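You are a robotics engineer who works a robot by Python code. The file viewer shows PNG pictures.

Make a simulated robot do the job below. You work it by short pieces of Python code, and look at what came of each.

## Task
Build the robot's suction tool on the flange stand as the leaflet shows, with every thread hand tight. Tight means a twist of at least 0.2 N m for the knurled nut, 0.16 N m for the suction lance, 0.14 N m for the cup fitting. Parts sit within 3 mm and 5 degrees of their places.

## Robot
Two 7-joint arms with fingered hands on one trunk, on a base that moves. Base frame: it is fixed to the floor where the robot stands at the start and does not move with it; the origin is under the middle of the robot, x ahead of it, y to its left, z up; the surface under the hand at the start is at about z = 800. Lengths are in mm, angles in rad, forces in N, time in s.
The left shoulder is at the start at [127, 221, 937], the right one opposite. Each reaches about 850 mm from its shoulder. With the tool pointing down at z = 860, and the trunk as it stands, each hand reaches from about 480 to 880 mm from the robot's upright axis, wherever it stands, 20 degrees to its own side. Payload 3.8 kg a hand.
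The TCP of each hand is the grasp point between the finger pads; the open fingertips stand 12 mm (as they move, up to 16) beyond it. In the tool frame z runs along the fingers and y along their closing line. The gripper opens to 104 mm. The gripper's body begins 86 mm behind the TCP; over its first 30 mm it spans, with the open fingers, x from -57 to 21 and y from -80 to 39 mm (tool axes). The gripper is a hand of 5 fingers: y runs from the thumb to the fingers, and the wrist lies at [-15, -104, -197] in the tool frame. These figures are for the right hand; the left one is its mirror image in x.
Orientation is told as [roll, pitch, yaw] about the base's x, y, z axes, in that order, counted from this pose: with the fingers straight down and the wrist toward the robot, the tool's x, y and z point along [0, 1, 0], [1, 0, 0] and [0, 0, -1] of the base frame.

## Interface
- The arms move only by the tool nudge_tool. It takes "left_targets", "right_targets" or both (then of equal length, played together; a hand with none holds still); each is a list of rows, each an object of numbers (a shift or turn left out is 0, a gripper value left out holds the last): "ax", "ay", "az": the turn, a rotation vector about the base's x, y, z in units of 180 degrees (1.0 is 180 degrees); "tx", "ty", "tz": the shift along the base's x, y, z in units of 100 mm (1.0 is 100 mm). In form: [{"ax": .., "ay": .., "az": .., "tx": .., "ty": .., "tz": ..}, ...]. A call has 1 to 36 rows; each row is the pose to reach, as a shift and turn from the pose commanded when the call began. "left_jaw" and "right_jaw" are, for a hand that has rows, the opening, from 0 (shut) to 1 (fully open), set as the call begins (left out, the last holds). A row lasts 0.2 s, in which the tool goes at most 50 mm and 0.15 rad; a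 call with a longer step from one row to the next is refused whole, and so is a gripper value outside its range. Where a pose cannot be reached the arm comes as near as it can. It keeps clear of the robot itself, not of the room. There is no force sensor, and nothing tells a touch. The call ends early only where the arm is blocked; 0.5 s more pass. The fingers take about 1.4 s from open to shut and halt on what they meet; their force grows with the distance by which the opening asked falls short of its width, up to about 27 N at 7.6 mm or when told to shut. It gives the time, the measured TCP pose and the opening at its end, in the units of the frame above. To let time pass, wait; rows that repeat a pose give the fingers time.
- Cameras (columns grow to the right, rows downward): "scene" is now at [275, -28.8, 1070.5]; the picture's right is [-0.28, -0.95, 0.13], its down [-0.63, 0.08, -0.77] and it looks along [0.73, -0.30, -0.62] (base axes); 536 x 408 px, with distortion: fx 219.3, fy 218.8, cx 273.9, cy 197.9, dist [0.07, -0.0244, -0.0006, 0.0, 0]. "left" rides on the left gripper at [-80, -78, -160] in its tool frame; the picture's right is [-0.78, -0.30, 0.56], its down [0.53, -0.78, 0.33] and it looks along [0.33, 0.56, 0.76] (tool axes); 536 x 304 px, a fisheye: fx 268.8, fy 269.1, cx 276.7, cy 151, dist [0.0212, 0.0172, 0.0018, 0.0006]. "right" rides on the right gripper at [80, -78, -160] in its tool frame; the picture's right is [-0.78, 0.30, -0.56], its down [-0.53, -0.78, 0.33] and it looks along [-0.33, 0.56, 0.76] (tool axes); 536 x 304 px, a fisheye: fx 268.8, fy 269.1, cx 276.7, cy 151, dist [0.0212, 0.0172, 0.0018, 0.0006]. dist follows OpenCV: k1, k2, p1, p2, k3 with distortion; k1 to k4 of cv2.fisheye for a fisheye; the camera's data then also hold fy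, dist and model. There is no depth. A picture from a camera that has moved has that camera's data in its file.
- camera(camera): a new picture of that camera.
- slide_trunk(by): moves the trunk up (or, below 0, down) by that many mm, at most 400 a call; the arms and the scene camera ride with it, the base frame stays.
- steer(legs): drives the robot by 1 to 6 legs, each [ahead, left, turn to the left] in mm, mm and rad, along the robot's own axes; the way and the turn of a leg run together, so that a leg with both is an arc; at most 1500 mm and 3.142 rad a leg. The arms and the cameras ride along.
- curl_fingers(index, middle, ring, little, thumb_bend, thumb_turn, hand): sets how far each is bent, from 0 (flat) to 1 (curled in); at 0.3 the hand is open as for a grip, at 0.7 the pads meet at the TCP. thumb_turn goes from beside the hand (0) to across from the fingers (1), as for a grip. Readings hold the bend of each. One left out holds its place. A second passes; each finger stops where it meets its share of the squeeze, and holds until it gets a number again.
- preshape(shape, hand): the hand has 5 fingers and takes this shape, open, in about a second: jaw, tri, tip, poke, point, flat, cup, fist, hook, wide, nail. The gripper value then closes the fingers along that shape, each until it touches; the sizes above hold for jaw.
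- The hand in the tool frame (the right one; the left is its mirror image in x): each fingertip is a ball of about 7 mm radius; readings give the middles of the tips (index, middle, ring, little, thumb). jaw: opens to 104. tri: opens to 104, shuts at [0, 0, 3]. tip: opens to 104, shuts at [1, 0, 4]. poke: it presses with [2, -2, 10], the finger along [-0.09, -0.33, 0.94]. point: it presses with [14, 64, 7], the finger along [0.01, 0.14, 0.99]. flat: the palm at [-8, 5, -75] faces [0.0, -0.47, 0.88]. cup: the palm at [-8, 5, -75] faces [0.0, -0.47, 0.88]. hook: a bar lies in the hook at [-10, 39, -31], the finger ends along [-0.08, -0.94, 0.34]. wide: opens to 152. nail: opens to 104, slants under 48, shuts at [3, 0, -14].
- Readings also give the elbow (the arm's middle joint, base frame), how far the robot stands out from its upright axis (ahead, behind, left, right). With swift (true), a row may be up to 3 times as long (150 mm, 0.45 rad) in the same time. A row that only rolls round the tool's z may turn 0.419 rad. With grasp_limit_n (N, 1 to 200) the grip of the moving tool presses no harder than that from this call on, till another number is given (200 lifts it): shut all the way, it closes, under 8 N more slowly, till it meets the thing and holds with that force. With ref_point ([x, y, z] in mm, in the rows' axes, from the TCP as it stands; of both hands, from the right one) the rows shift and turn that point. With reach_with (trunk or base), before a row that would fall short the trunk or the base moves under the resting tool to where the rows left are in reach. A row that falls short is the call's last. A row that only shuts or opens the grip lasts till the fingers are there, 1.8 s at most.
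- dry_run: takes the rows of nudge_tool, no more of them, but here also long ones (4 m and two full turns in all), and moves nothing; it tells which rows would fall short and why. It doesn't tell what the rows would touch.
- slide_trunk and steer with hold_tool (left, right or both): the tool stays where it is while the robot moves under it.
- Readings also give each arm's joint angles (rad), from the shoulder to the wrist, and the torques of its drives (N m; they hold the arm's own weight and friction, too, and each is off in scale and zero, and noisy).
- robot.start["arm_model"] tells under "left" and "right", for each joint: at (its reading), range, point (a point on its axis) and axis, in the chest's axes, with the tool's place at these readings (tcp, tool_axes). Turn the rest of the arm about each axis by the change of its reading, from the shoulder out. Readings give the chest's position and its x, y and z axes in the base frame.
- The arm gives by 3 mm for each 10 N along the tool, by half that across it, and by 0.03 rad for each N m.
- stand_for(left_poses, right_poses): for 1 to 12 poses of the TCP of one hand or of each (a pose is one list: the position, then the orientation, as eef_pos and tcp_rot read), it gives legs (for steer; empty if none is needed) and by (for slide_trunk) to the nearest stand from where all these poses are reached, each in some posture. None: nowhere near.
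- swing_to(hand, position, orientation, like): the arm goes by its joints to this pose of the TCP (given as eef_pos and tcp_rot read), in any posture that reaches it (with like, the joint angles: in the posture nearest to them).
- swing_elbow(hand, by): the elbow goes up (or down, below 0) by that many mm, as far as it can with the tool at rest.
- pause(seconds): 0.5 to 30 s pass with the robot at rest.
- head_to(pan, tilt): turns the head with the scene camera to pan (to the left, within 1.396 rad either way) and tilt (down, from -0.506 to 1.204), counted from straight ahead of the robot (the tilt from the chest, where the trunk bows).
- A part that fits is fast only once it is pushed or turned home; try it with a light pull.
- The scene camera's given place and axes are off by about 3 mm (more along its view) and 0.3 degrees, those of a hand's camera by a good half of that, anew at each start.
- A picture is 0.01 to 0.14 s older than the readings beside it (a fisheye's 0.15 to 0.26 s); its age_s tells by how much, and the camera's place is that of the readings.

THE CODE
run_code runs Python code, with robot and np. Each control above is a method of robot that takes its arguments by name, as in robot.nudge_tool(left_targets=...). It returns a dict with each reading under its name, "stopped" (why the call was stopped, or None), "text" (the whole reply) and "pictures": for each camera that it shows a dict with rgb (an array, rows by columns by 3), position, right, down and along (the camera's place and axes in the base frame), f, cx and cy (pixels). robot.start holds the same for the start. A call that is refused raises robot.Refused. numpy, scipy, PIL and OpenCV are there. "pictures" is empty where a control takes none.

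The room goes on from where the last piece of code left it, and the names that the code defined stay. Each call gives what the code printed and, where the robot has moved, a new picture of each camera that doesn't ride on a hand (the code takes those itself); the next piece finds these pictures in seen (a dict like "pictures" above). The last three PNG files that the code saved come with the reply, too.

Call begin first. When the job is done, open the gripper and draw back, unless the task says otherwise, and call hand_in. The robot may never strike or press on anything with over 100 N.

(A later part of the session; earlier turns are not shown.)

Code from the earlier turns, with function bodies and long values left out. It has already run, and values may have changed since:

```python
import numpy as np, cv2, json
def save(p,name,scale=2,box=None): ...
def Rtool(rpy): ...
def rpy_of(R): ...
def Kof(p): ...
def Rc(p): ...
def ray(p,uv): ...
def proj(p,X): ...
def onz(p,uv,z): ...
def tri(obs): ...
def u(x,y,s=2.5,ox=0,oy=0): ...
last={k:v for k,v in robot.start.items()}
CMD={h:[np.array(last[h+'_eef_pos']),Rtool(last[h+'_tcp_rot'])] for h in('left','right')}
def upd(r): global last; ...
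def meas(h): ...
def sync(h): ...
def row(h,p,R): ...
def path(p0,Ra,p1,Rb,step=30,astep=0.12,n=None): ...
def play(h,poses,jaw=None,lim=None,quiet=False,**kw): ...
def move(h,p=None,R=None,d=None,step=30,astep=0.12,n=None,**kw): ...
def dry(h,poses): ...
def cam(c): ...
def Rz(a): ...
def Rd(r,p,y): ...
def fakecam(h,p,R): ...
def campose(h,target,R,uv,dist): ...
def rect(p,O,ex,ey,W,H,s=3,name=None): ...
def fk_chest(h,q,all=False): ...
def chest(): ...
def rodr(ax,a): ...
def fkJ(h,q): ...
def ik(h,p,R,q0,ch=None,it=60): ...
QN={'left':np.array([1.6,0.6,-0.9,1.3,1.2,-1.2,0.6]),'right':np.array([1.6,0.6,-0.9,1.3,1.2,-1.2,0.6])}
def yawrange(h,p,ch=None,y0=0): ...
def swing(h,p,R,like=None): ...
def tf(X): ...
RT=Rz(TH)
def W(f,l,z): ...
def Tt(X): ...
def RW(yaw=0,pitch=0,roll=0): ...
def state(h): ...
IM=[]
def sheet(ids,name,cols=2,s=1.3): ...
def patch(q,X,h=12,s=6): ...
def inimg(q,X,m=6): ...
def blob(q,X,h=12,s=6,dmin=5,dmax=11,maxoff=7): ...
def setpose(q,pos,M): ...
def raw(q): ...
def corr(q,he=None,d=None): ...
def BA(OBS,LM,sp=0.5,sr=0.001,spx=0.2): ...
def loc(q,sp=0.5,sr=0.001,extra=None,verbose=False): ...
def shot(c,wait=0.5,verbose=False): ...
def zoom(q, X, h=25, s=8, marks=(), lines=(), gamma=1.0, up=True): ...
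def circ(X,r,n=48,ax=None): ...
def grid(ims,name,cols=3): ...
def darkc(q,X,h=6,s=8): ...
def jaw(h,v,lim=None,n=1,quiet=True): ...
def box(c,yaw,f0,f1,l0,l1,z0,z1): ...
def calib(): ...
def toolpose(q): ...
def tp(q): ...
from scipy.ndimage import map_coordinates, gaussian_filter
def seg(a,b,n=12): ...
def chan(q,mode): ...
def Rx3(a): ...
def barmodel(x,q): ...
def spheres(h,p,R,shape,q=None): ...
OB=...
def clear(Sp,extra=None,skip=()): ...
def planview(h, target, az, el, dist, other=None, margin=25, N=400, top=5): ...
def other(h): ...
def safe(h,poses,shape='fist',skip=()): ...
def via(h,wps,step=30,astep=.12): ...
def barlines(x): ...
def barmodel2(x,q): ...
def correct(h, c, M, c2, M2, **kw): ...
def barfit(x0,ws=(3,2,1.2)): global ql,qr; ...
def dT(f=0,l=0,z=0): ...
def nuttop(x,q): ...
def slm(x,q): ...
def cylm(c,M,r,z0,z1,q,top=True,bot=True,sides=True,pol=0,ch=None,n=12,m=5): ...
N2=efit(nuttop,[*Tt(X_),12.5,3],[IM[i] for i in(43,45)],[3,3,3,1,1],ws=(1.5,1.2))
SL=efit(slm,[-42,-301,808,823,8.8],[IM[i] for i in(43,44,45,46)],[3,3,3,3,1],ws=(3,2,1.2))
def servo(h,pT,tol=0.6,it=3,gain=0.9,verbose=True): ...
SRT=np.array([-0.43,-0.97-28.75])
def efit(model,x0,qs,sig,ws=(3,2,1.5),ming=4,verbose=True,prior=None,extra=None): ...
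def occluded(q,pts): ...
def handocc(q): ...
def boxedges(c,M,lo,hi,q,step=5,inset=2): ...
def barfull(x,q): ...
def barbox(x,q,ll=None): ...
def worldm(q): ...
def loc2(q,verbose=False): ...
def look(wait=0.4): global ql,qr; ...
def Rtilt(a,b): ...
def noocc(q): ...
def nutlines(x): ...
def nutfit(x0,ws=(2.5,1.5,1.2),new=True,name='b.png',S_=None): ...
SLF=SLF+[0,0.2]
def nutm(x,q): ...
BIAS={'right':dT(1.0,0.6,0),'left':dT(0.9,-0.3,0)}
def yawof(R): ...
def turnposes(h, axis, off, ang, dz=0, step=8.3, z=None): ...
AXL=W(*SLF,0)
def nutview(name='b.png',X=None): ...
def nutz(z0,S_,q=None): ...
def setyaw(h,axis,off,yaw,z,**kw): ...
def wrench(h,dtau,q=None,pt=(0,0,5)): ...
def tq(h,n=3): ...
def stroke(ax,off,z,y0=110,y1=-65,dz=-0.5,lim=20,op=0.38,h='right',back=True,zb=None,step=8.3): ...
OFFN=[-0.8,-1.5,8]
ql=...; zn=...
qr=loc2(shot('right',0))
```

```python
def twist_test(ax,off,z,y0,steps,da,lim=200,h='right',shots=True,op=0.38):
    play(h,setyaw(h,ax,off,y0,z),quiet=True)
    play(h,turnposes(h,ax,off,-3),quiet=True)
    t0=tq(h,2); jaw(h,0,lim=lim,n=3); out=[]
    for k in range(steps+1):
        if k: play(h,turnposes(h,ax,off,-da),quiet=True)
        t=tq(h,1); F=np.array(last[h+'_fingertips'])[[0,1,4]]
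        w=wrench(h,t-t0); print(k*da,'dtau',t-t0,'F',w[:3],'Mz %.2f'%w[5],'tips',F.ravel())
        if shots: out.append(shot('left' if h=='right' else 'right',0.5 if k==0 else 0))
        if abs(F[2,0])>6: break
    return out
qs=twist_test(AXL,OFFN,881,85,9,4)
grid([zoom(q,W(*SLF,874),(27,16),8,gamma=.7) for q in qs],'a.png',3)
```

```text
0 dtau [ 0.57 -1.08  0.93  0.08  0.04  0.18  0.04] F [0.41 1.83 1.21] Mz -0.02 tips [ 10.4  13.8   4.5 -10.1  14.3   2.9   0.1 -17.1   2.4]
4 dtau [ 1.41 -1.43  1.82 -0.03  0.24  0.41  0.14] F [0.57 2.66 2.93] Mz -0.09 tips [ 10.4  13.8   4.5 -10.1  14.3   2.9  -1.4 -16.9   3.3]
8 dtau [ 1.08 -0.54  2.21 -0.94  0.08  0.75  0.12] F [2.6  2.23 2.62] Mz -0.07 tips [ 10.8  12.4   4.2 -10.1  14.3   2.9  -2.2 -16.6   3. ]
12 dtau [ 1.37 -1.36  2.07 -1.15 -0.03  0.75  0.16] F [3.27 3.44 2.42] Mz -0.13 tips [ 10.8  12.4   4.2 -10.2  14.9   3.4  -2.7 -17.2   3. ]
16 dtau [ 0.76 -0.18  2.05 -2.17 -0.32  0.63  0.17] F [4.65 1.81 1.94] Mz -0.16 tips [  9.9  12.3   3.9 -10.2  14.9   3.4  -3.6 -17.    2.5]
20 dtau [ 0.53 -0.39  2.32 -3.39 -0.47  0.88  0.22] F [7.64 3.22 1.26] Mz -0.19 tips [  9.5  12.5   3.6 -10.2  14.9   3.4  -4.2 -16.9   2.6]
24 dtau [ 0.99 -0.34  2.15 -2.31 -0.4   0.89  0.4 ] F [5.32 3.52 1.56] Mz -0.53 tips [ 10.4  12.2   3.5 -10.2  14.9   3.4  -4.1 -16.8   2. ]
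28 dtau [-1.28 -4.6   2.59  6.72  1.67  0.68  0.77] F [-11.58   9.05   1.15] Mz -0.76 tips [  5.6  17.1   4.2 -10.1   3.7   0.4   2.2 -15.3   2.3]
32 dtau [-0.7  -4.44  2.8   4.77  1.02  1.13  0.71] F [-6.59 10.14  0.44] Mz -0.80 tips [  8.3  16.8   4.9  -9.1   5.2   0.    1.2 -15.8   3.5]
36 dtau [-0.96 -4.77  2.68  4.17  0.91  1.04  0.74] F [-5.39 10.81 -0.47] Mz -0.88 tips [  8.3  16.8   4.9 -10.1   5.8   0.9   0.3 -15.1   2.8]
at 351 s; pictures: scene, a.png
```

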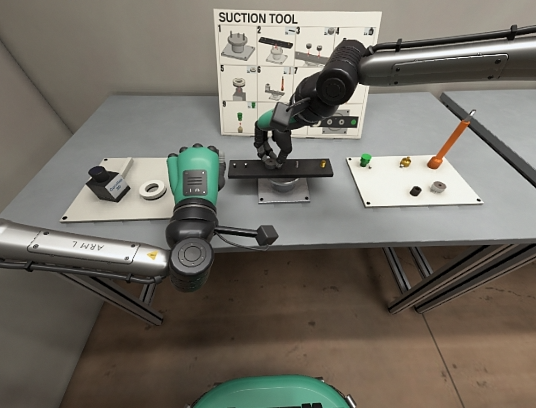

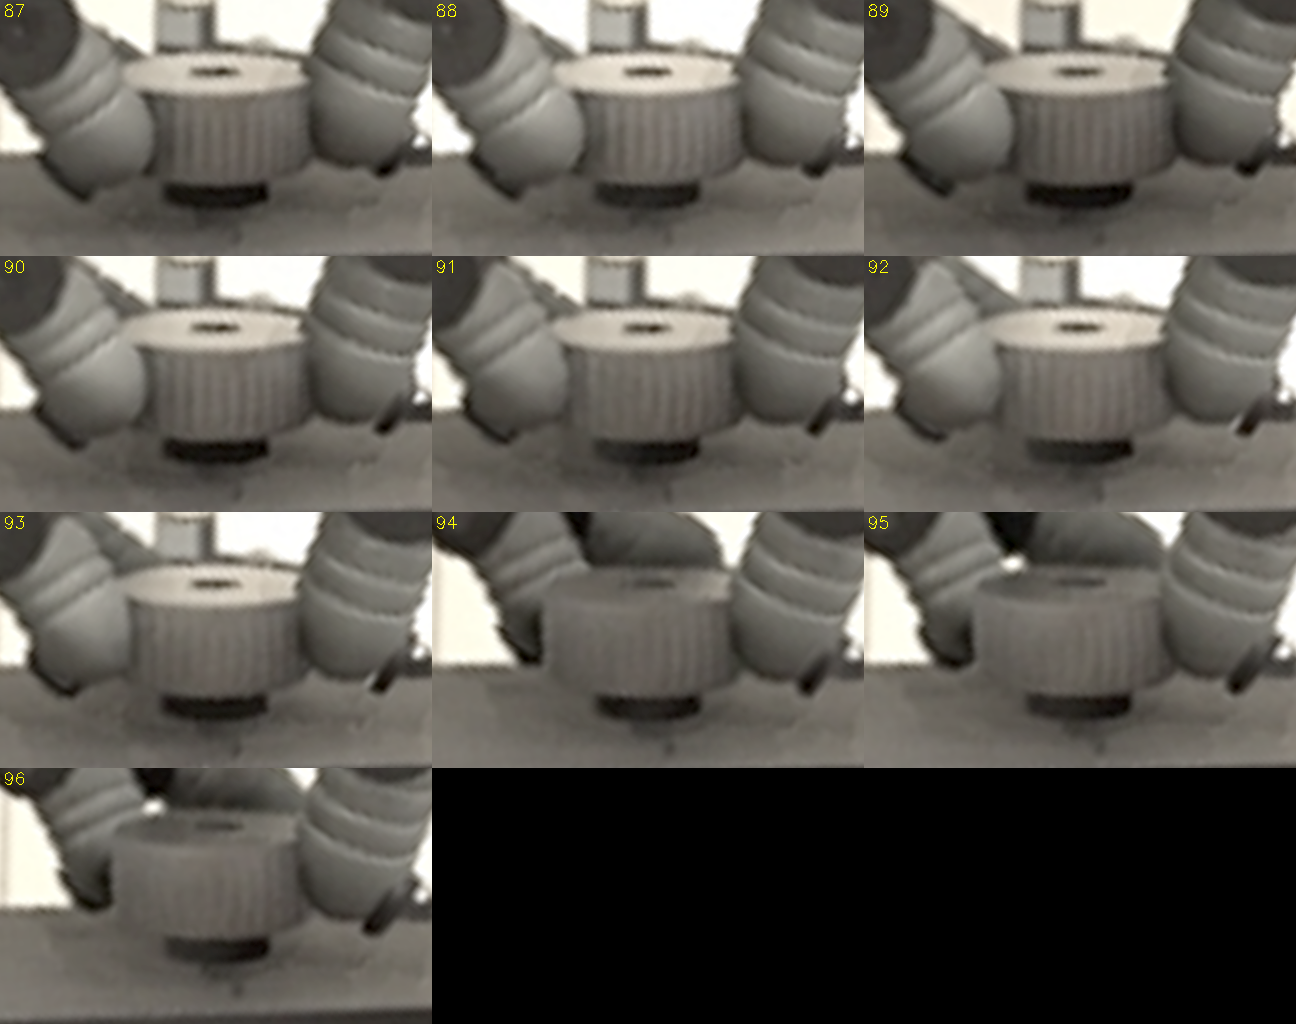

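```python
print(state('right'),state('left'),sep='\n')
for q in qs: print(q['id'],q['rd']['chest position'],q['rd']['robot x, y, heading'],Tt(q['rd']['right_eef_pos']),q['rd']['right_joint angles'],Tt(q['position']))
t1=tq('right',1); jaw('right',0.38,n=3); t2=tq('right',1); print(t1-t2,wrench('right',t1-t2)); print(state('right'))
look(); print(tp(qr),tp(ql)); print(nutz(zn,SLF)); nutview()
# knurl phase through the test
def knurl(q,S_,z0,z1,r=12.5,span=35):
    c=W(*S_,0); a0=np.arctan2(*(q['position']-c)[[1,0]]); A=np.radians(np.arange(-span,span,.5)); A0=np.radians(np.round(np.degrees(a0)/10)*10)
    pts=np.array([[c[0]+r*np.cos(A0+a),c[1]+r*np.sin(A0+a),z] for z in np.linspace(z0,z1,8) for a in A]); uv=proj(q,pts)
    v=map_coordinates(chan(q,None),[uv[:,1],uv[:,0]],order=3).reshape(8,-1).mean(0); return np.degrees(A),v-gaussian_filter(v,10)
for q in qs+[ql]:
    q=loc2(q); A,v=knurl(q,SLF,872,879); ks=np.arange(24,50); F=np.array([np.sum(v*np.hanning(len(v))*np.exp(-1j*k*np.radians(A))) for k in ks]); k=ks[abs(F).argmax()]
    print(q['id'],k,round(abs(F).max()),'phase deg of nut',np.round(np.degrees(np.angle(F[ks==36][0]))/36,1))
```

```text
right T[  4.87  23.69 880.9 ] rpy [-0.2 -0.6 45.7] err [ 3.83 -6.52 -0.1 ] rot [ 0.33 -0.56 -0.25] w 11.2 t 350.6
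left T[-27.6  148.28 903.1 ] rpy [  6.8 -57.    0. ] err [-0.6  -0.72  0.1 ] rot [-0.1  -0.01 -0.13] w 0.0 t 350.6
87 [234.6, 73.4, 1078.7] [201.6, 84.5, -0.398] [ -0.73  28.29 878.9 ] [1.92, 0.581, -1.709, 1.468, 2.075, -0.979, -0.695] [-195.76   49.77  919.76]
88 [234.6, 73.2, 1078.7] [201.6, 84.5, -0.398] [ -1.25  28.51 879.2 ] [1.939, 0.599, -1.73, 1.511, 2.033, -0.932, -0.595] [-195.65   49.57  919.65]
89 [234.3, 73.3, 1078.8] [201.5, 84.5, -0.398] [ -1.3   30.44 879.4 ] [1.96, 0.611, -1.754, 1.552, 1.984, -0.888, -0.487] [-195.81   49.48  919.78]
90 [234.4, 73.1, 1078.7] [201.6, 84.5, -0.398] [ -1.47  30.59 879.4 ] [1.977, 0.623, -1.773, 1.585, 1.944, -0.853, -0.389] [-195.68   49.63  919.73]
91 [234.3, 73.7, 1078.8] [201.6, 84.6, -0.398] [ -1.51  29.92 880.3 ] [1.997, 0.63, -1.798, 1.613, 1.897, -0.824, -0.286] [-196.17   50.05  920.11]
92 [236.9, 71.1, 1077.5] [201.6, 84.5, -0.398] [ -1.67  30.29 880.5 ] [2.061, 0.632, -1.862, 1.656, 1.862, -0.77, -0.164] [-195.99   49.58  919.91]
93 [237.0, 71.1, 1077.6] [201.6, 84.5, -0.398] [ -0.99  29.7  880.6 ] [2.084, 0.634, -1.888, 1.679, 1.812, -0.749, -0.052] [-195.8    49.73  919.83]
94 [236.7, 70.4, 1076.1] [201.5, 83.9, -0.402] [  5.53  24.18 880.  ] [2.115, 0.637, -1.92, 1.703, 1.737, -0.726, 0.086] [-194.21   48.36  918.77]
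95 [236.8, 70.4, 1075.6] [201.2, 84.3, -0.402] [  5.29  24.51 879.9 ] [2.138, 0.632, -1.946, 1.724, 1.676, -0.719, 0.215] [-194.94   48.69  919.38]
96 [237.8, 70.7, 1074.1] [201.3, 84.2, -0.402] [  4.87  23.69 880.9 ] [2.196, 0.62, -1.998, 1.754, 1.625, -0.698, 0.354] [-194.3    48.4   920.64]
[ 0.2  -4.28  3.53  5.82  1.41  0.91  0.69] [-11.07   8.24   3.53  -0.32  -0.58  -0.71]
right T[  1.2   30.18 881.2 ] rpy [ 0.1 -0.3 46. ] err [ 0.16 -0.04  0.2 ] rot [ 0.33 -0.16 -0.02] w 40.6 t 352.4
cam-pose 97 T[ -0.21  29.77 880.54] rpy [ 0.07 -0.21 45.86] nlm 2 cam-pose 98 T[-27.58 149.66 903.75] rpy [  6.7  -56.91   0.16] nlm 2
[ 28.24 866.23  -0.54]
87 37 183 phase deg of nut -1.7
88 37 209 phase deg of nut -1.6
89 37 156 phase deg of nut -1.6
90 37 172 phase deg of nut -1.6
91 37 121 phase deg of nut -0.6
92 37 125 phase deg of nut -1.2
93 38 81 phase deg of nut -0.4
94 36 72 phase deg of nut 4.2
95 36 76 phase deg of nut 3.9
96 37 60 phase deg of nut 4.8
98 36 82 phase deg of nut 3.5
at 353 s; pictures: scene, b.png
```

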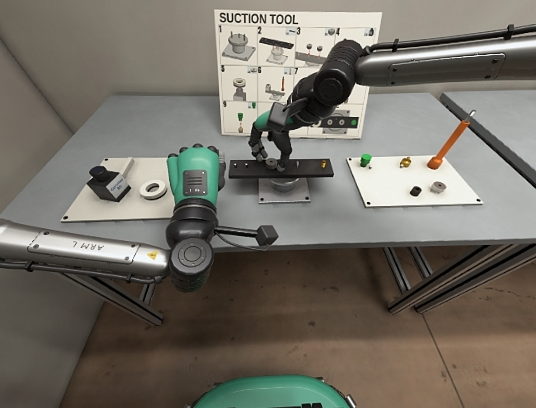

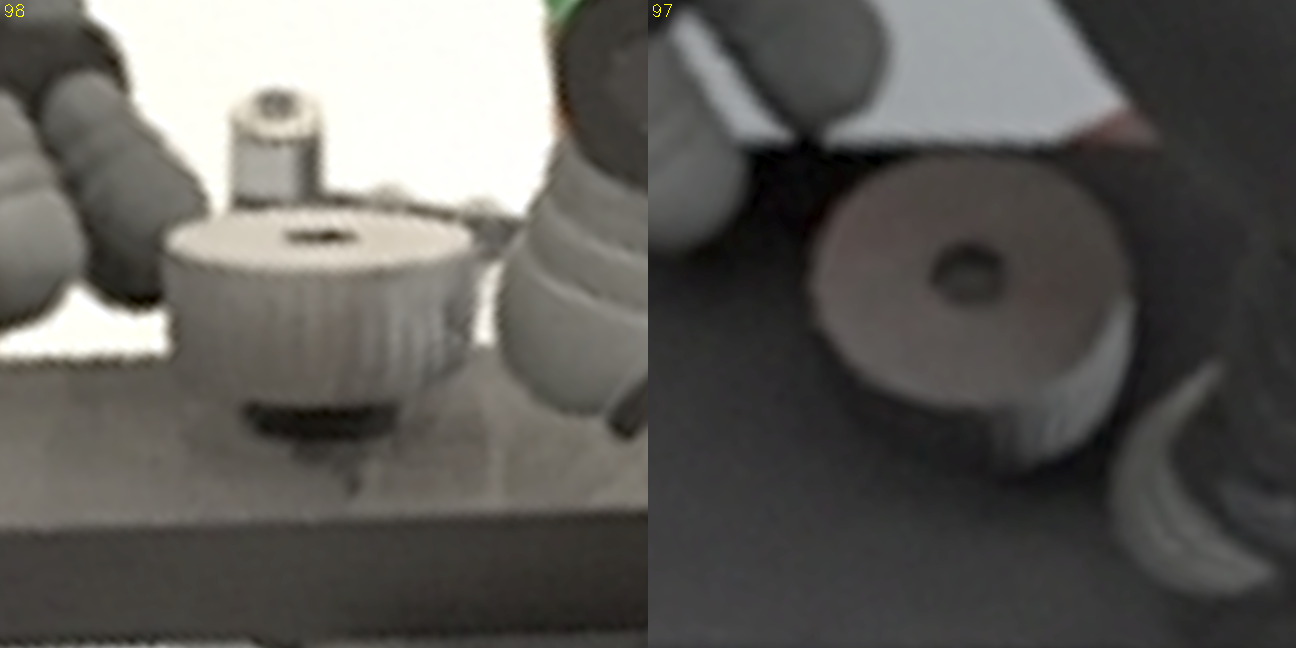

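```python
move('right',d=[0,0,45],step=12)
# lance geometry from the survey pictures
def lancem(x,q):
    c=W(x[0],x[1],0)
    return cylm(c,RT,x[2],809,825,q,top=False,ch=(1,0,-1))+cylm(c,RT,x[3],850,930,q,top=False,bot=False,m=16,ch=(1,0,-1))
XL=efit(lancem,[48,-390,12,7.3],[noocc(IM[45])]+[dict(IM[i],occ=handocc(IM[i])) for i in(44,46,11)],[3,3,2,2],ws=(4,2,1.2))
lz=lambda zs:[circ(W(XL[0],XL[1],z),r) for z,r in zs]
grid([zoom(IM[i],W(XL[0],XL[1],885),(30,85),5.5,lines=lz([(808,XL[2]),(828,XL[2]),(835,XL[3]),(940,XL[3]),(960,4)])) for i in(45,44,11)],'a.png',3)
OB['lance']=[(W(XL[0],XL[1],z),12.5 if z<840 else 8) for z in range(815,961,8)]
def clear_ob(Sp,names):
    obs=np.array([np.r_[c,r] for n in names for c,r in OB[n]]); return (np.linalg.norm(Sp[:,None,:3]-obs[None,:,:3],axis=2)-Sp[:,None,3]-obs[None,:,3]).min()
OB['black']=[(W(SL[0],SL[1],817),11)]
for y in range(-90,120,20):
    p=W(N2[0],N2[1],823); qq,e=ik('right',p,RW(y),QN['right']); Sp=spheres('right',p,RW(y),'tri',qq)
    print(y,round(clear_ob(Sp,['lance'])),round(clear_ob(Sp,['black'])),round(e,1))
```

```text
right T[ -0.94  29.83 923.7 ] rpy [ 0.1 -0.3 46. ] err [-1.97 -0.38 -2.3 ] rot [ 0.33 -0.16 -0.02] w 40.6 t 354.7
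fit [  50.84 -391.11   12.04    6.99] sd [0.1  0.07 0.08 0.05] n 99 med px 0.14
-90 44 3 0.0
-70 33 3 0.0
-50 23 9 0.0
-30 17 18 0.0
-10 18 27 0.0
10 25 36 0.0
30 22 27 0.1
50 16 18 0.0
70 11 9 0.2
90 9 3 0.4
110 -3 3 0.0
at 355 s; pictures: scene, a.png
```

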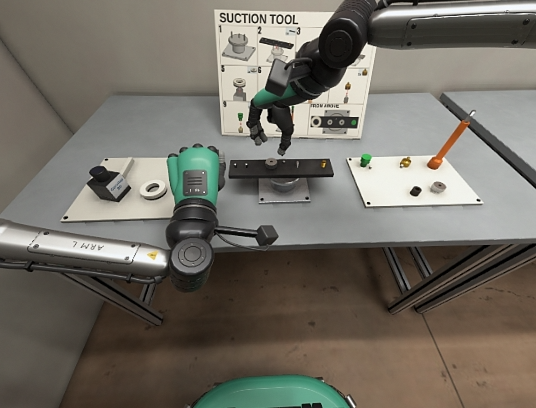

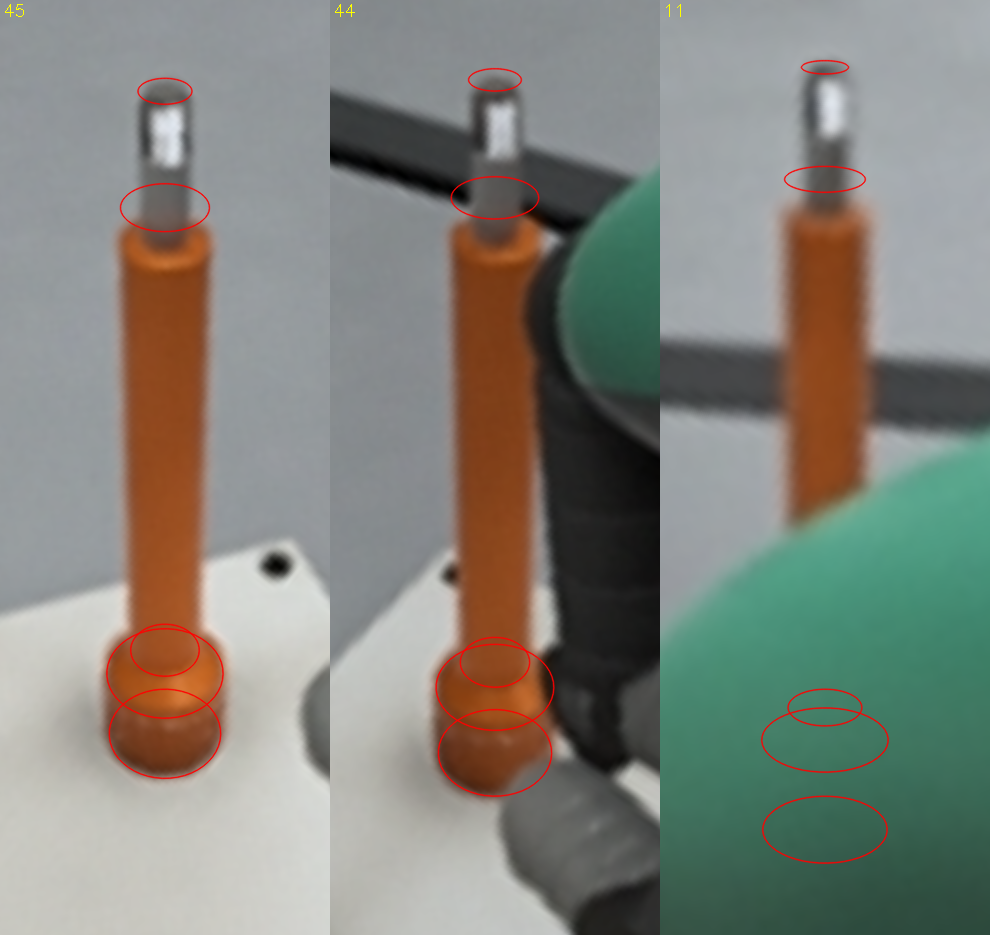

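```python
Rg=RW(15); pg=W(N2[0],N2[1],822.8)+Rg@np.array([0.8,1.5,0])
ps=via('right',[(W(-30,-120,940),RW(30)),(W(-50,-330,900),Rg),(pg+[0,0,30],Rg)],step=25); c=safe('right',ps,'tri',skip=('black',))
play('right',ps,jaw=0.42)
q=shot('right',verbose=True); print(tp(q)); x=efit(nuttop,N2,[q],[2,2,.3,.01,.01],ws=(2,1.5)); save(q,'a.png',2)
```

```text
clear [28, 28, 31, 34, 36, 37, 41, 44, 54, 68, 67, 63, 58, 54, 49, 45, 29, 14, -2] ikerr 0 q [ 2.36  1.53 -2.18  1.83  1.56 -0.86  0.03]
right T[ -31.81 -356.07  851.  ] rpy [ 0.  -0.1 15.3] err [-1.26  0.34 -1.8 ] rot [ 0.01 -0.06  0.27] w 43.6 t 359.1
loc ['rFL'] [ 0.36 -0.92 -0.1 ] [-0.03 -0.01 -0.02] res 0.04
cam-pose 99 T[ -31.51 -356.13  851.44] rpy [-0.01 -0.07 15.14] nlm 1
fit [ -31.92 -357.92  823.85   12.62    3.02] sd [0.19 0.13 0.34 0.01 0.01] n 46 med px 0.16
at 360 s; pictures: scene, a.png
```

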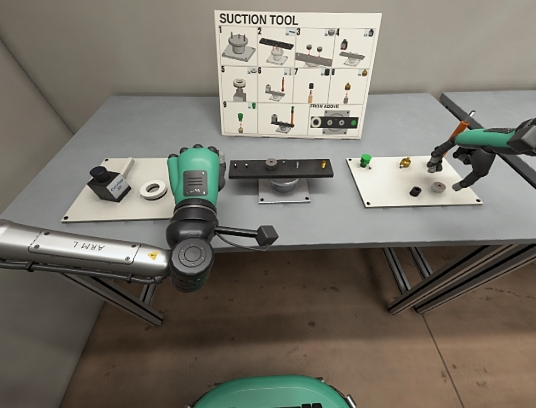

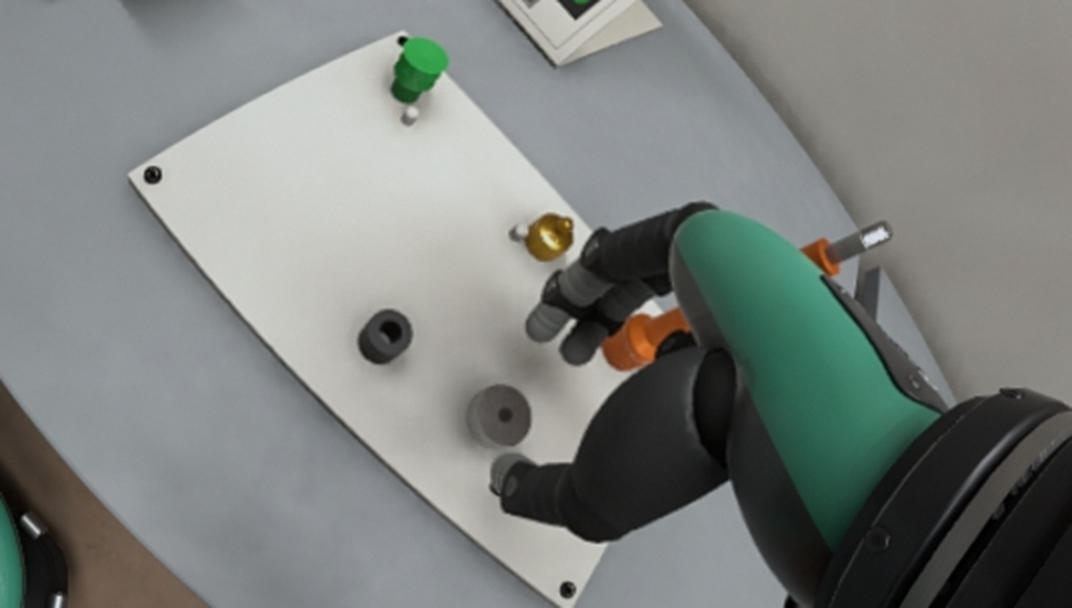

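```python
move('right',pg+[0,0,2],step=8,quiet=True); q=servo('right',pg,tol=.8)
jaw('right',0,lim=20,n=3); print(state('right'),last['right_fingertips'])
move('right',d=[0,0,24],step=8,quiet=True)
SRT=SRT+[0,0.15]; AXR=W(*SRT,0); Rs=RW(80); p1=W(*SRT,903)+BIAS['right']-Rs@np.array([-1.3,-2.2,0])
ps=via('right',[(W(-50,-330,900),Rg),(W(-30,-150,925),RW(45)),(p1+[0,0,20],Rs)],step=25); c=safe('right',ps,'tri',skip=('black',))
play('right',ps); move('right',p1,step=9)
xn=nutfit([*SRT,889,0,0],ws=(4,2.5,1.5,1.2))
```

```text
cam-pose 101 T[ -30.39 -356.51  823.14] rpy [-0.03 -0.13 15.17] nlm 1 left [-0.16  0.1  -0.34]
right T[ -30.75 -355.74  823.7 ] rpy [ 0.  -0.1 15.3] err [-0.3  -0.09  0.14] rot [ 0.01 -0.06  0.27] w 17.3 t 364.4 [[8.8, 16.6, 4.0], [-9.4, 14.5, 4.5], [-25.0, -6.0, -63.1], [-35.7, -6.8, -68.1], [0.0, -16.1, 2.7]]
clear [10, 28, 45, 48, 51, 54, 58, 61, 63, 47, 35, 26, 24, 23, 23, 22, 20] ikerr 0 q [ 2.06  0.71 -1.76  1.52  2.17 -1.04 -0.73]
right T[ -0.89 -25.18 921.6 ] rpy [ 0.2 -0.3 80. ] err [-0.57  1.4  -1.4 ] rot [0.32 0.18 0.01] w 16.9 t 369.4
right T[  0.37 -26.38 902.9 ] rpy [ 0.2 -0.2 80. ] err [ 0.7   0.19 -0.1 ] rot [ 0.2   0.14 -0.05] w 16.1 t 370.5
fit [ -0.8  -26.62 889.03   0.87   1.04] sd [0.09 0.13 0.11 0.41 0.54] n 98 med px 0.22
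cam-pose 102 T[ -1.4  -27.56 902.53] rpy [ 0.04 -0.15 79.76] nlm 4 nut in tool [-0.43  1.   13.51] w 15.9
at 371 s; pictures: scene, b.png
```

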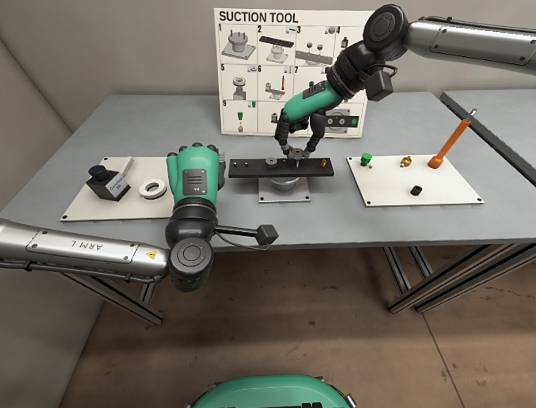

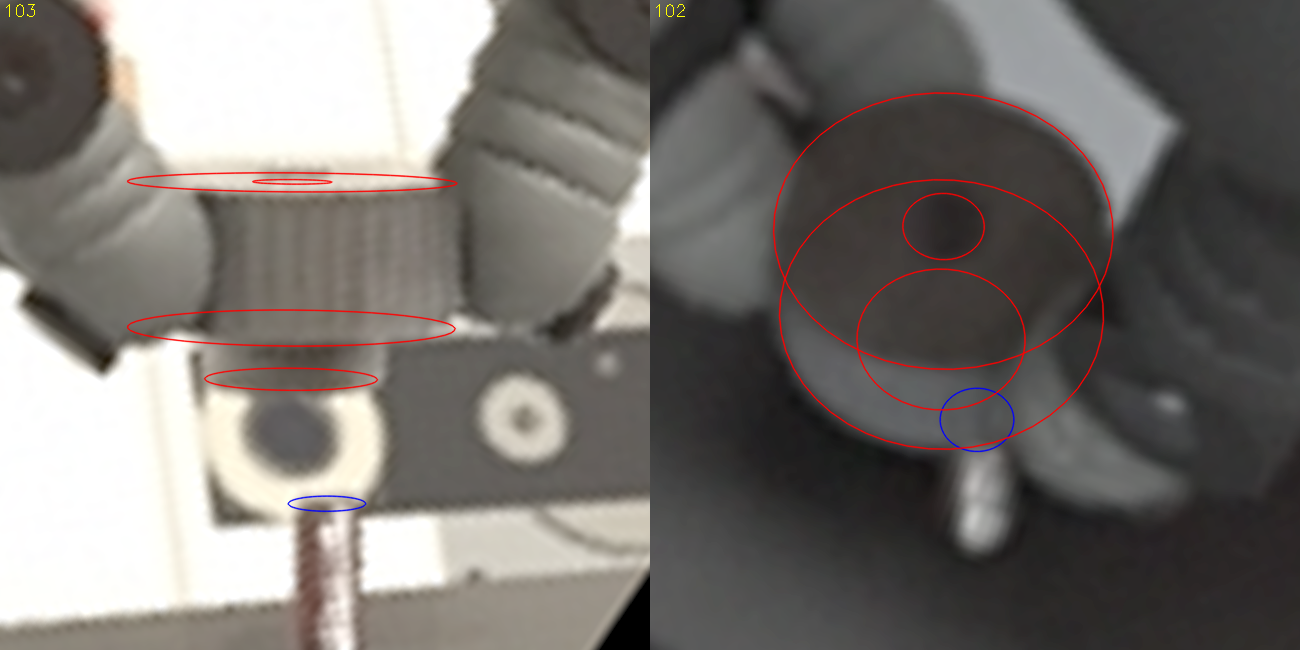

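```python
SRT=SRT-[0,0.2]; AXR=W(*SRT,0)
correct('right',W(*xn[:3]),Rtilt(*xn[3:]*.4),W(*SRT,881.5),Rtilt(0,0),n=3)
xn=nutfit([*SRT,881.5,0,0])
for k in range(2):
    e=SRT-xn[:2]
    if np.linalg.norm(e)<0.45: break
    move('right',d=dT(*(e*.9),0),n=1,quiet=True); xn=nutfit([*SRT,xn[2],0,0])
```

```text
right T[ -0.12 -31.46 895.4 ] rpy [-0.3  0.3 79.9] err [-0.06 -1.82 -0.08] rot [-0.05  0.14 -0.1 ] w 15.9 t 371.9
fit [ -1.01 -30.5  881.33  -0.36  -0.72] sd [0.1  0.12 0.11 0.41 0.49] n 79 med px 0.19
cam-pose 104 T[ -1.81 -31.2  894.52] rpy [-0.5   0.35 79.72] nlm 4 nut in tool [-0.55  0.91 13.19] w 15.9
fit [ -0.41 -29.45 881.02  -0.68  -1.55] sd [0.11 0.1  0.1  0.37 0.49] n 79 med px 0.18
cam-pose 106 T[ -1.62 -30.18 894.41] rpy [-0.56  0.46 79.69] nlm 1 nut in tool [-0.93  1.04 13.4 ] w 16.0
at 373 s; pictures: scene, b.png
```

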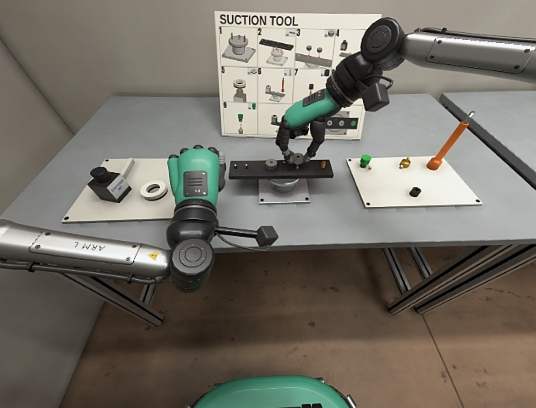

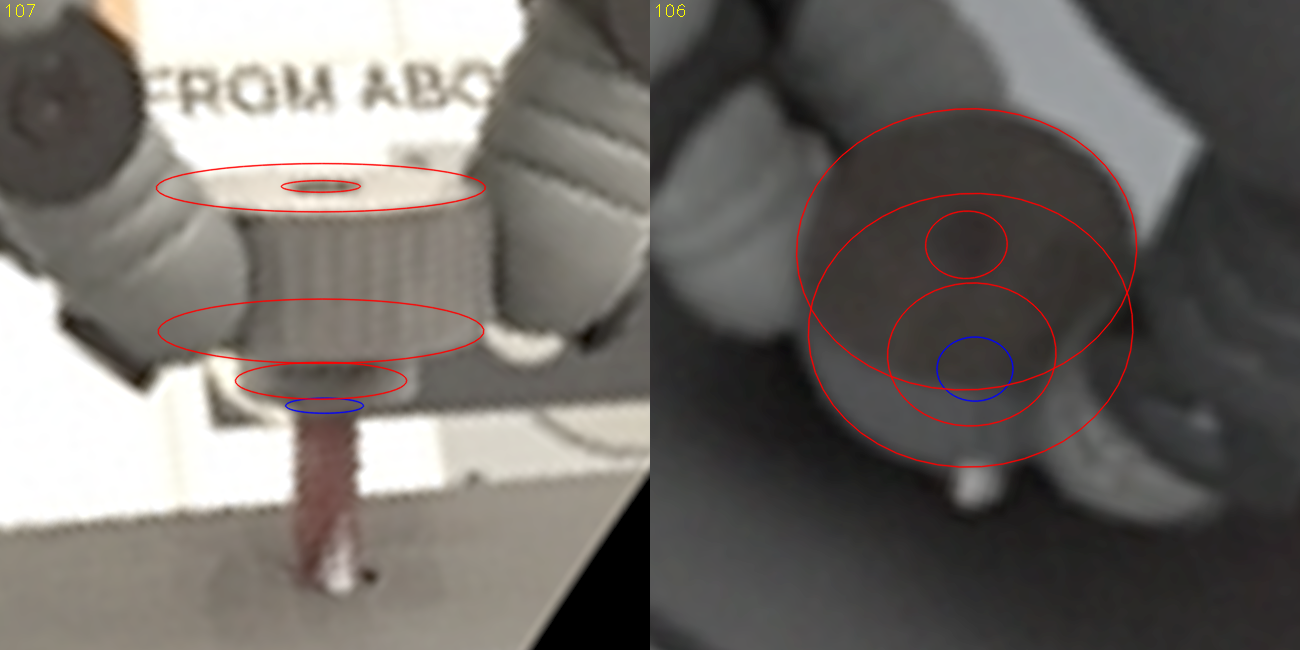

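```python
t0=tq('right',1)
move('right',d=dT(0,0,-4.5),n=4,quiet=True); xn=nutfit([*SRT,877,0,0],name='a.png'); print(wrench('right',tq('right',1)-t0))
if xn[2]<877.8:
    move('right',d=dT(0,0,-5.5),n=5,quiet=True); xn=nutfit([*SRT,871.5,0,0]); print(wrench('right',tq('right',1)-t0),CMD['right'][0][2])
    move('right',d=dT(0,0,-3),n=3,quiet=True); xn=nutfit([*SRT,870,0,0]); print(wrench('right',tq('right',1)-t0),CMD['right'][0][2])
```

```text
fit [ -0.3  -29.58 876.55  -0.3    0.39] sd [0.14 0.13 0.13 0.52 0.6 ] n 75 med px 0.36
cam-pose 108 T[ -1.15 -30.29 890.11] rpy [-0.52  0.36 79.77] nlm 2 nut in tool [-0.59  0.94 13.55] w 16.0
[-0.22  0.52  0.65 -0.1   0.01  0.01]
fit [ -0.27 -29.8  871.09  -0.8    1.38] sd [0.11 0.11 0.13 0.4  0.62] n 86 med px 0.29
cam-pose 110 T[ -1.02 -30.39 884.55] rpy [-0.43  0.32 79.75] nlm 1 nut in tool [-0.54  0.79 13.46] w 16.0
[-0.15 -0.59  0.43  0.06 -0.04 -0.03] 885.4762427399612
fit [ -0.45 -30.03 870.84  -0.63  -1.63] sd [0.11 0.12 0.13 0.39 0.6 ] n 79 med px 0.21
cam-pose 112 T[ -1.65 -30.36 883.16] rpy [-0.5   0.27 79.68] nlm 4 nut in tool [-1.01  0.6  12.33] w 16.0
[-2.63  0.47 -2.75 -0.01 -0.13 -0.14] 882.4762427399612
at 378 s; pictures: scene, a.png, b.png
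```

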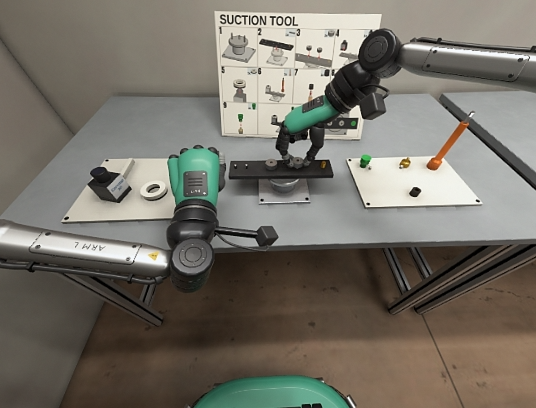

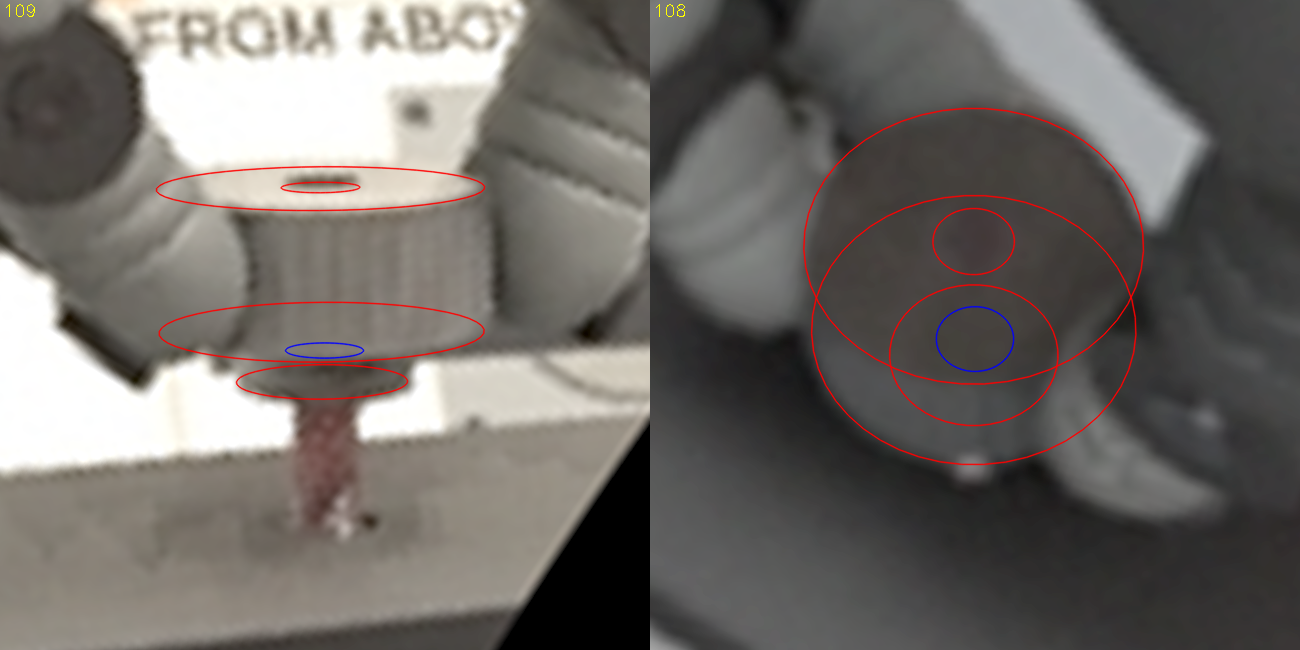

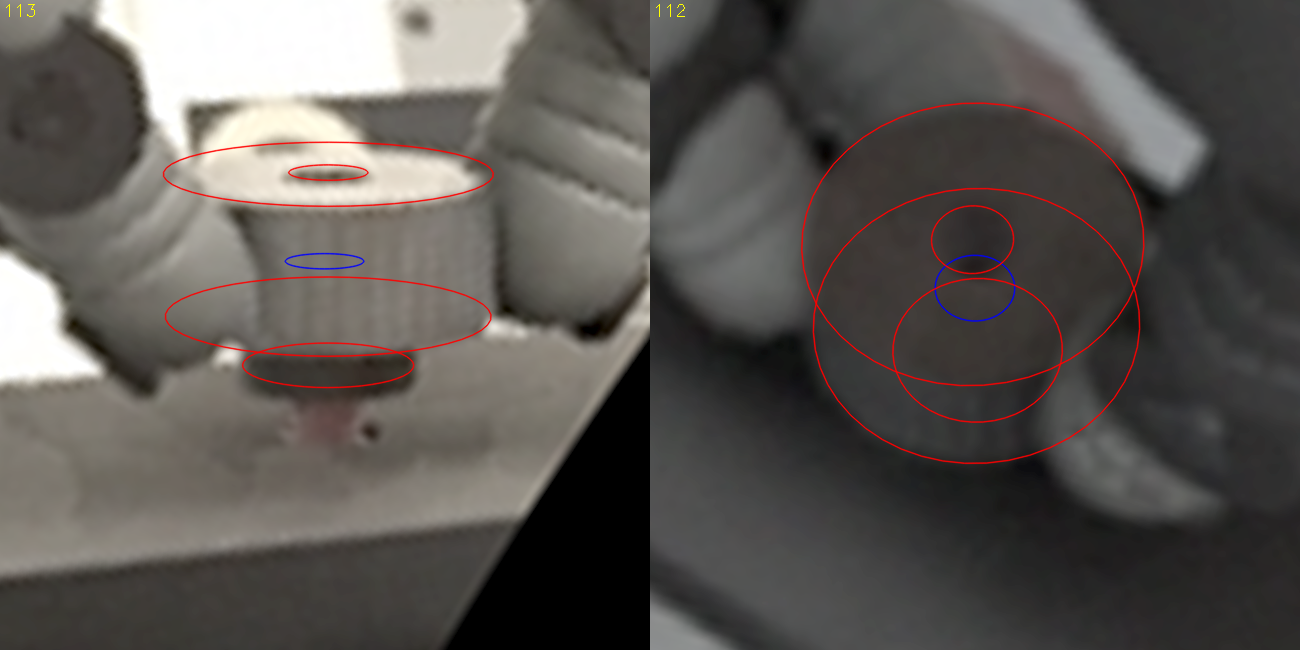

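```python
move('right',d=[0,0,-0.8],n=1,quiet=True)
ps=turnposes('right',AXR,[-0.7,0.8,8],-145,dz=-0.3); safe('right',ps,'tri',skip=('bar','stand'))
play('right',ps); move('right',d=[0,0,1.5],n=1,quiet=True); jaw('right',0.38,n=2)
OFFN=[-0.6,0,8]
ps=setyaw('right',AXR,OFFN,110,883.2); safe('right',ps,'tri',skip=('bar','stand')); play('right',ps)
ql=loc2(shot('left')); x=nutz(870,SRT); zn=x[1]; print(x)
for k in range(4):
    stroke(AXR,OFFN,max(zn+13.5,881.2))
    ql=loc2(shot('left')); x=nutz(zn-.4,SRT); dz_=zn-x[1]; zn=x[1]; print(k,x,dz_)
    if dz_<.2: break
qr=loc2(shot('right',0)); print(tp(qr)); AXS=SRT; nutview()
```

```text
clear [61, 61, 60, 60, 60, 60, 60, 60, 60, 60, 60, 60, 60, 60, 60, 60, 60, 60] ikerr 0 q [ 2.35  0.14 -2.21  1.51  1.69 -1.55  2.29]
right T[  0.11 -28.88 882.9 ] rpy [ -0.3   0.1 -65. ] err [-0.84 -0.72  1.52] rot [-0.12 -0.26 -0.  ] w 16.8 t 382.6
clear [62, 62, 62, 62, 62, 62, 62, 62, 62, 62, 62, 62, 62, 62, 62, 62, 62, 62, 62, 62, 62, 62] ikerr 0 q [ 1.92  0.55 -1.7   1.23  2.31 -1.35 -1.33]
right T[ -1.17 -29.19 882.1 ] rpy [ -0.2  -0.5 110.1] err [-1.18  0.18 -1.1 ] rot [ 0.56 -0.04  0.09] w 39.8 t 389.6
[-30.13 870.12  -0.36]
  end: right T[  0.32 -28.35 881.8 ] rpy [ -0.1   0.  -64.9] err [-0.79  0.56 -1.32] rot [-0.05  0.1   0.11] w 15.8 t 398.1 
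  tips [ 10.3  13.7   3.7  -8.   16.2   4.2   0.2 -17.1   3.5] -> [  9.1  13.8   4.6  -7.7  14.1   2.7   0.2 -17.1   3.5]
  dtau [ 0.81  0.89 -0.49 -0.4  -0.43 -0.15  0.02] wrench [ 1.03 -1.77  0.76  0.07 -0.06  0.09]
0 [-30.41 869.58  -0.42] 0.5355773591626303
  end: right T[  2.11 -29.02 882.6 ] rpy [  0.1  -0.5 -65.1] err [ 1.   -0.1  -0.02] rot [-0.39 -0.25 -0.06] w 15.2 t 411.9 
  tips [  9.   15.2   3.5  -7.5  15.6   3.8  -0.1 -16.9   3.5] -> [  7.7  13.2   4.   -8.7  15.1   2.7  -1.8 -19.    2.5]
  dtau [ 0.37  0.41 -1.55 -1.44 -0.67 -0.23  0.23] wrench [ 3.66 -1.57 -1.04 -0.22  0.04 -0.24]
1 [-30.23 869.07  -0.29] 0.5155582758490027
  end: right T[  1.46 -26.15 881.  ] rpy [  0.5  -0.1 -64.7] err [ 0.35  2.77 -1.08] rot [ 0.14 -0.44  0.28] w 17.8 t 426.2 
  tips [  9.3  15.1   4.6  -9.4  17.2   4.    1.5 -15.6   2.7] -> [  9.2  12.5   3.1  -9.2  16.1   2.8  -1.2 -16.9   3.2]
  dtau [ 0.41  1.76 -2.02 -1.64 -0.57 -0.68  0.07] wrench [ 3.03 -4.35 -0.16 -0.01  0.21 -0.12]
2 [-30.64 868.61  -0.37] 0.4573725094206793
  end: right T[ -0.59 -27.98 881.6 ] rpy [  0.4  -0.4 -64.9] err [-1.71  0.94  0.03] rot [-0.19 -0.53  0.11] w 13.6 t 439.6 
  tips [  8.8  16.    4.3  -8.9  15.8   4.3  -0.1 -16.7   3.2] -> [  9.1  13.5   4.1 -10.6  14.1   2.9  -1.7 -17.3   3.1]
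  dtau [ 0.34  1.38 -1.59 -2.89 -1.09 -0.03  0.33] wrench [ 7.39 -2.04 -1.26 -0.12  0.29 -0.34]
3 [-29.67 868.14  -0.09] 0.4694273203008379
cam-pose 119 T[ -1.67 -31.27 881.31] rpy [ -0.14  -0.15 110.  ] nlm 4
at 447 s; pictures: scene, b.png
```

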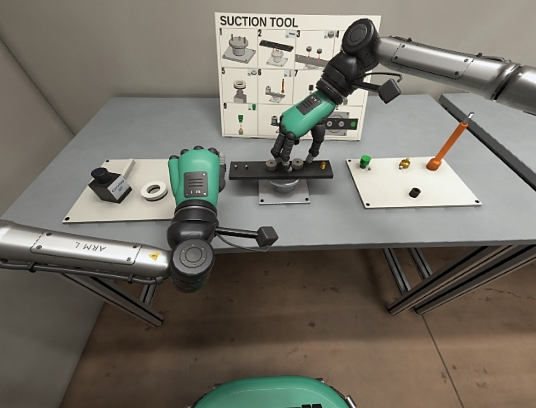

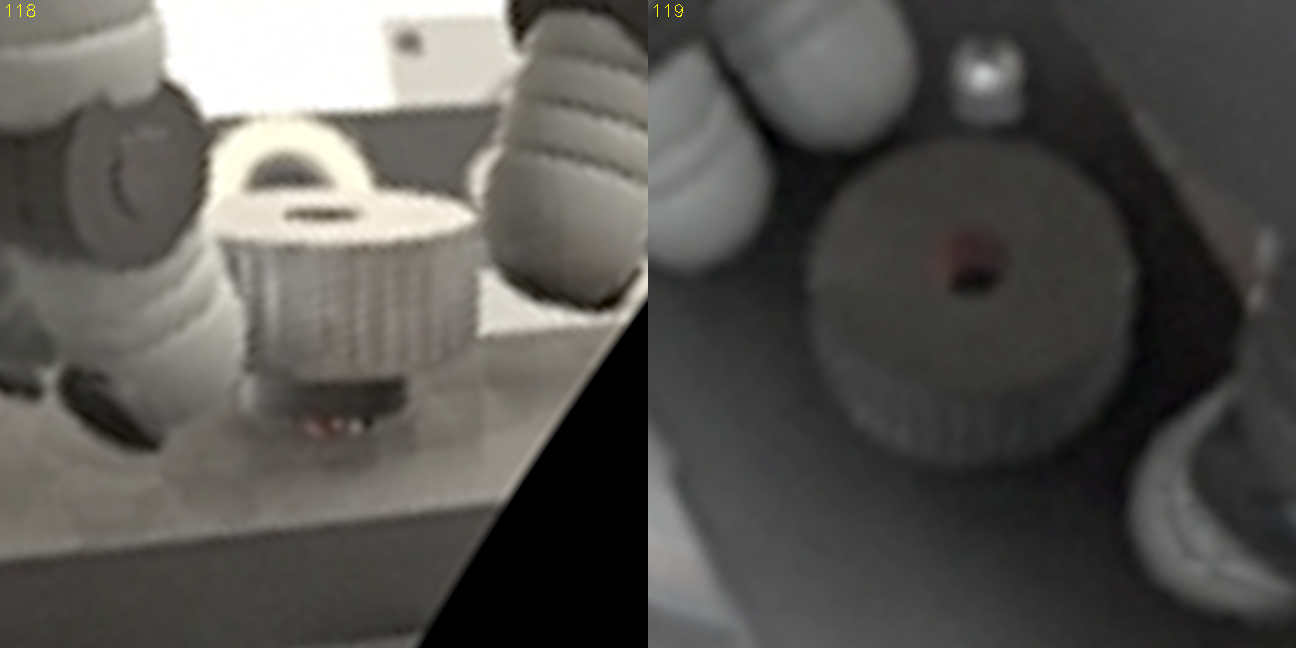

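```python
cp,cR=chest()
for qq in ([1.937, 0.115, -1.712, 1.347, 1.239, -1.932, 2.272],[2.084, 0.634, -1.888, 1.679, 1.812, -0.749, -0.052]):
    p,R,J,_=fkJ('right',np.array(qq)); print('tool-frame Jacobian (rows Fx Fy Fz Mx My Mz)'); print(np.round(np.vstack([R.T@J[:3]/1000,R.T@J[3:]/300]),3).tolist())
T=[]
for k in range(6):
    upd(robot.pause(seconds=0.5)); T.append(last['right_joint torques'])
print(np.array(T),np.std(T,0))
```

```text
tool-frame Jacobian (rows Fx Fy Fz Mx My Mz)
[[0.168, -0.019, 0.102, -0.137, -0.145, 0.168, 0.035], [0.088, 0.504, -0.223, -0.256, -0.14, -0.134, 0.012], [-0.491, -0.019, -0.258, 0.048, 0.085, 0.058, -0.009], [-0.43, 0.121, 0.839, -0.045, 0.715, 0.645, -0.0], [0.903, 0.043, 0.529, -0.161, -0.695, 0.61, 0.602], [0.014, 0.992, -0.125, -0.986, 0.081, -0.46, 0.799]]
tool-frame Jacobian (rows Fx Fy Fz Mx My Mz)
[[-0.158, -0.384, 0.075, 0.456, 0.176, -0.011, 0.035], [0.1, -0.257, 0.252, -0.026, 0.01, 0.197, 0.012], [-0.488, -0.058, -0.445, 0.091, -0.018, -0.104, -0.009], [-0.517, -0.235, -0.969, 0.202, -0.035, -0.999, -0.0], [-0.856, 0.135, -0.105, 0.179, 0.984, -0.042, 0.602], [-0.007, 0.963, -0.222, -0.963, 0.176, 0.031, 0.799]]
[[11.17  0.37  8.52 -0.37  0.64  0.07  0.  ]
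 [11.1   0.1   8.71 -0.53  0.63  0.08 -0.01]
 [11.13  0.26  8.51 -0.63  0.67  0.15 -0.01]
 [11.03  0.47  8.72 -0.39  0.63  0.07  0.01]
 [11.02 -0.05  8.33 -0.65  0.63  0.11 -0.02]
 [11.16  0.23  8.52 -0.44  0.63  0.05  0.03]] [0.06 0.17 0.13 0.11 0.01 0.03 0.02]
at 450 s; pictures: scene
```

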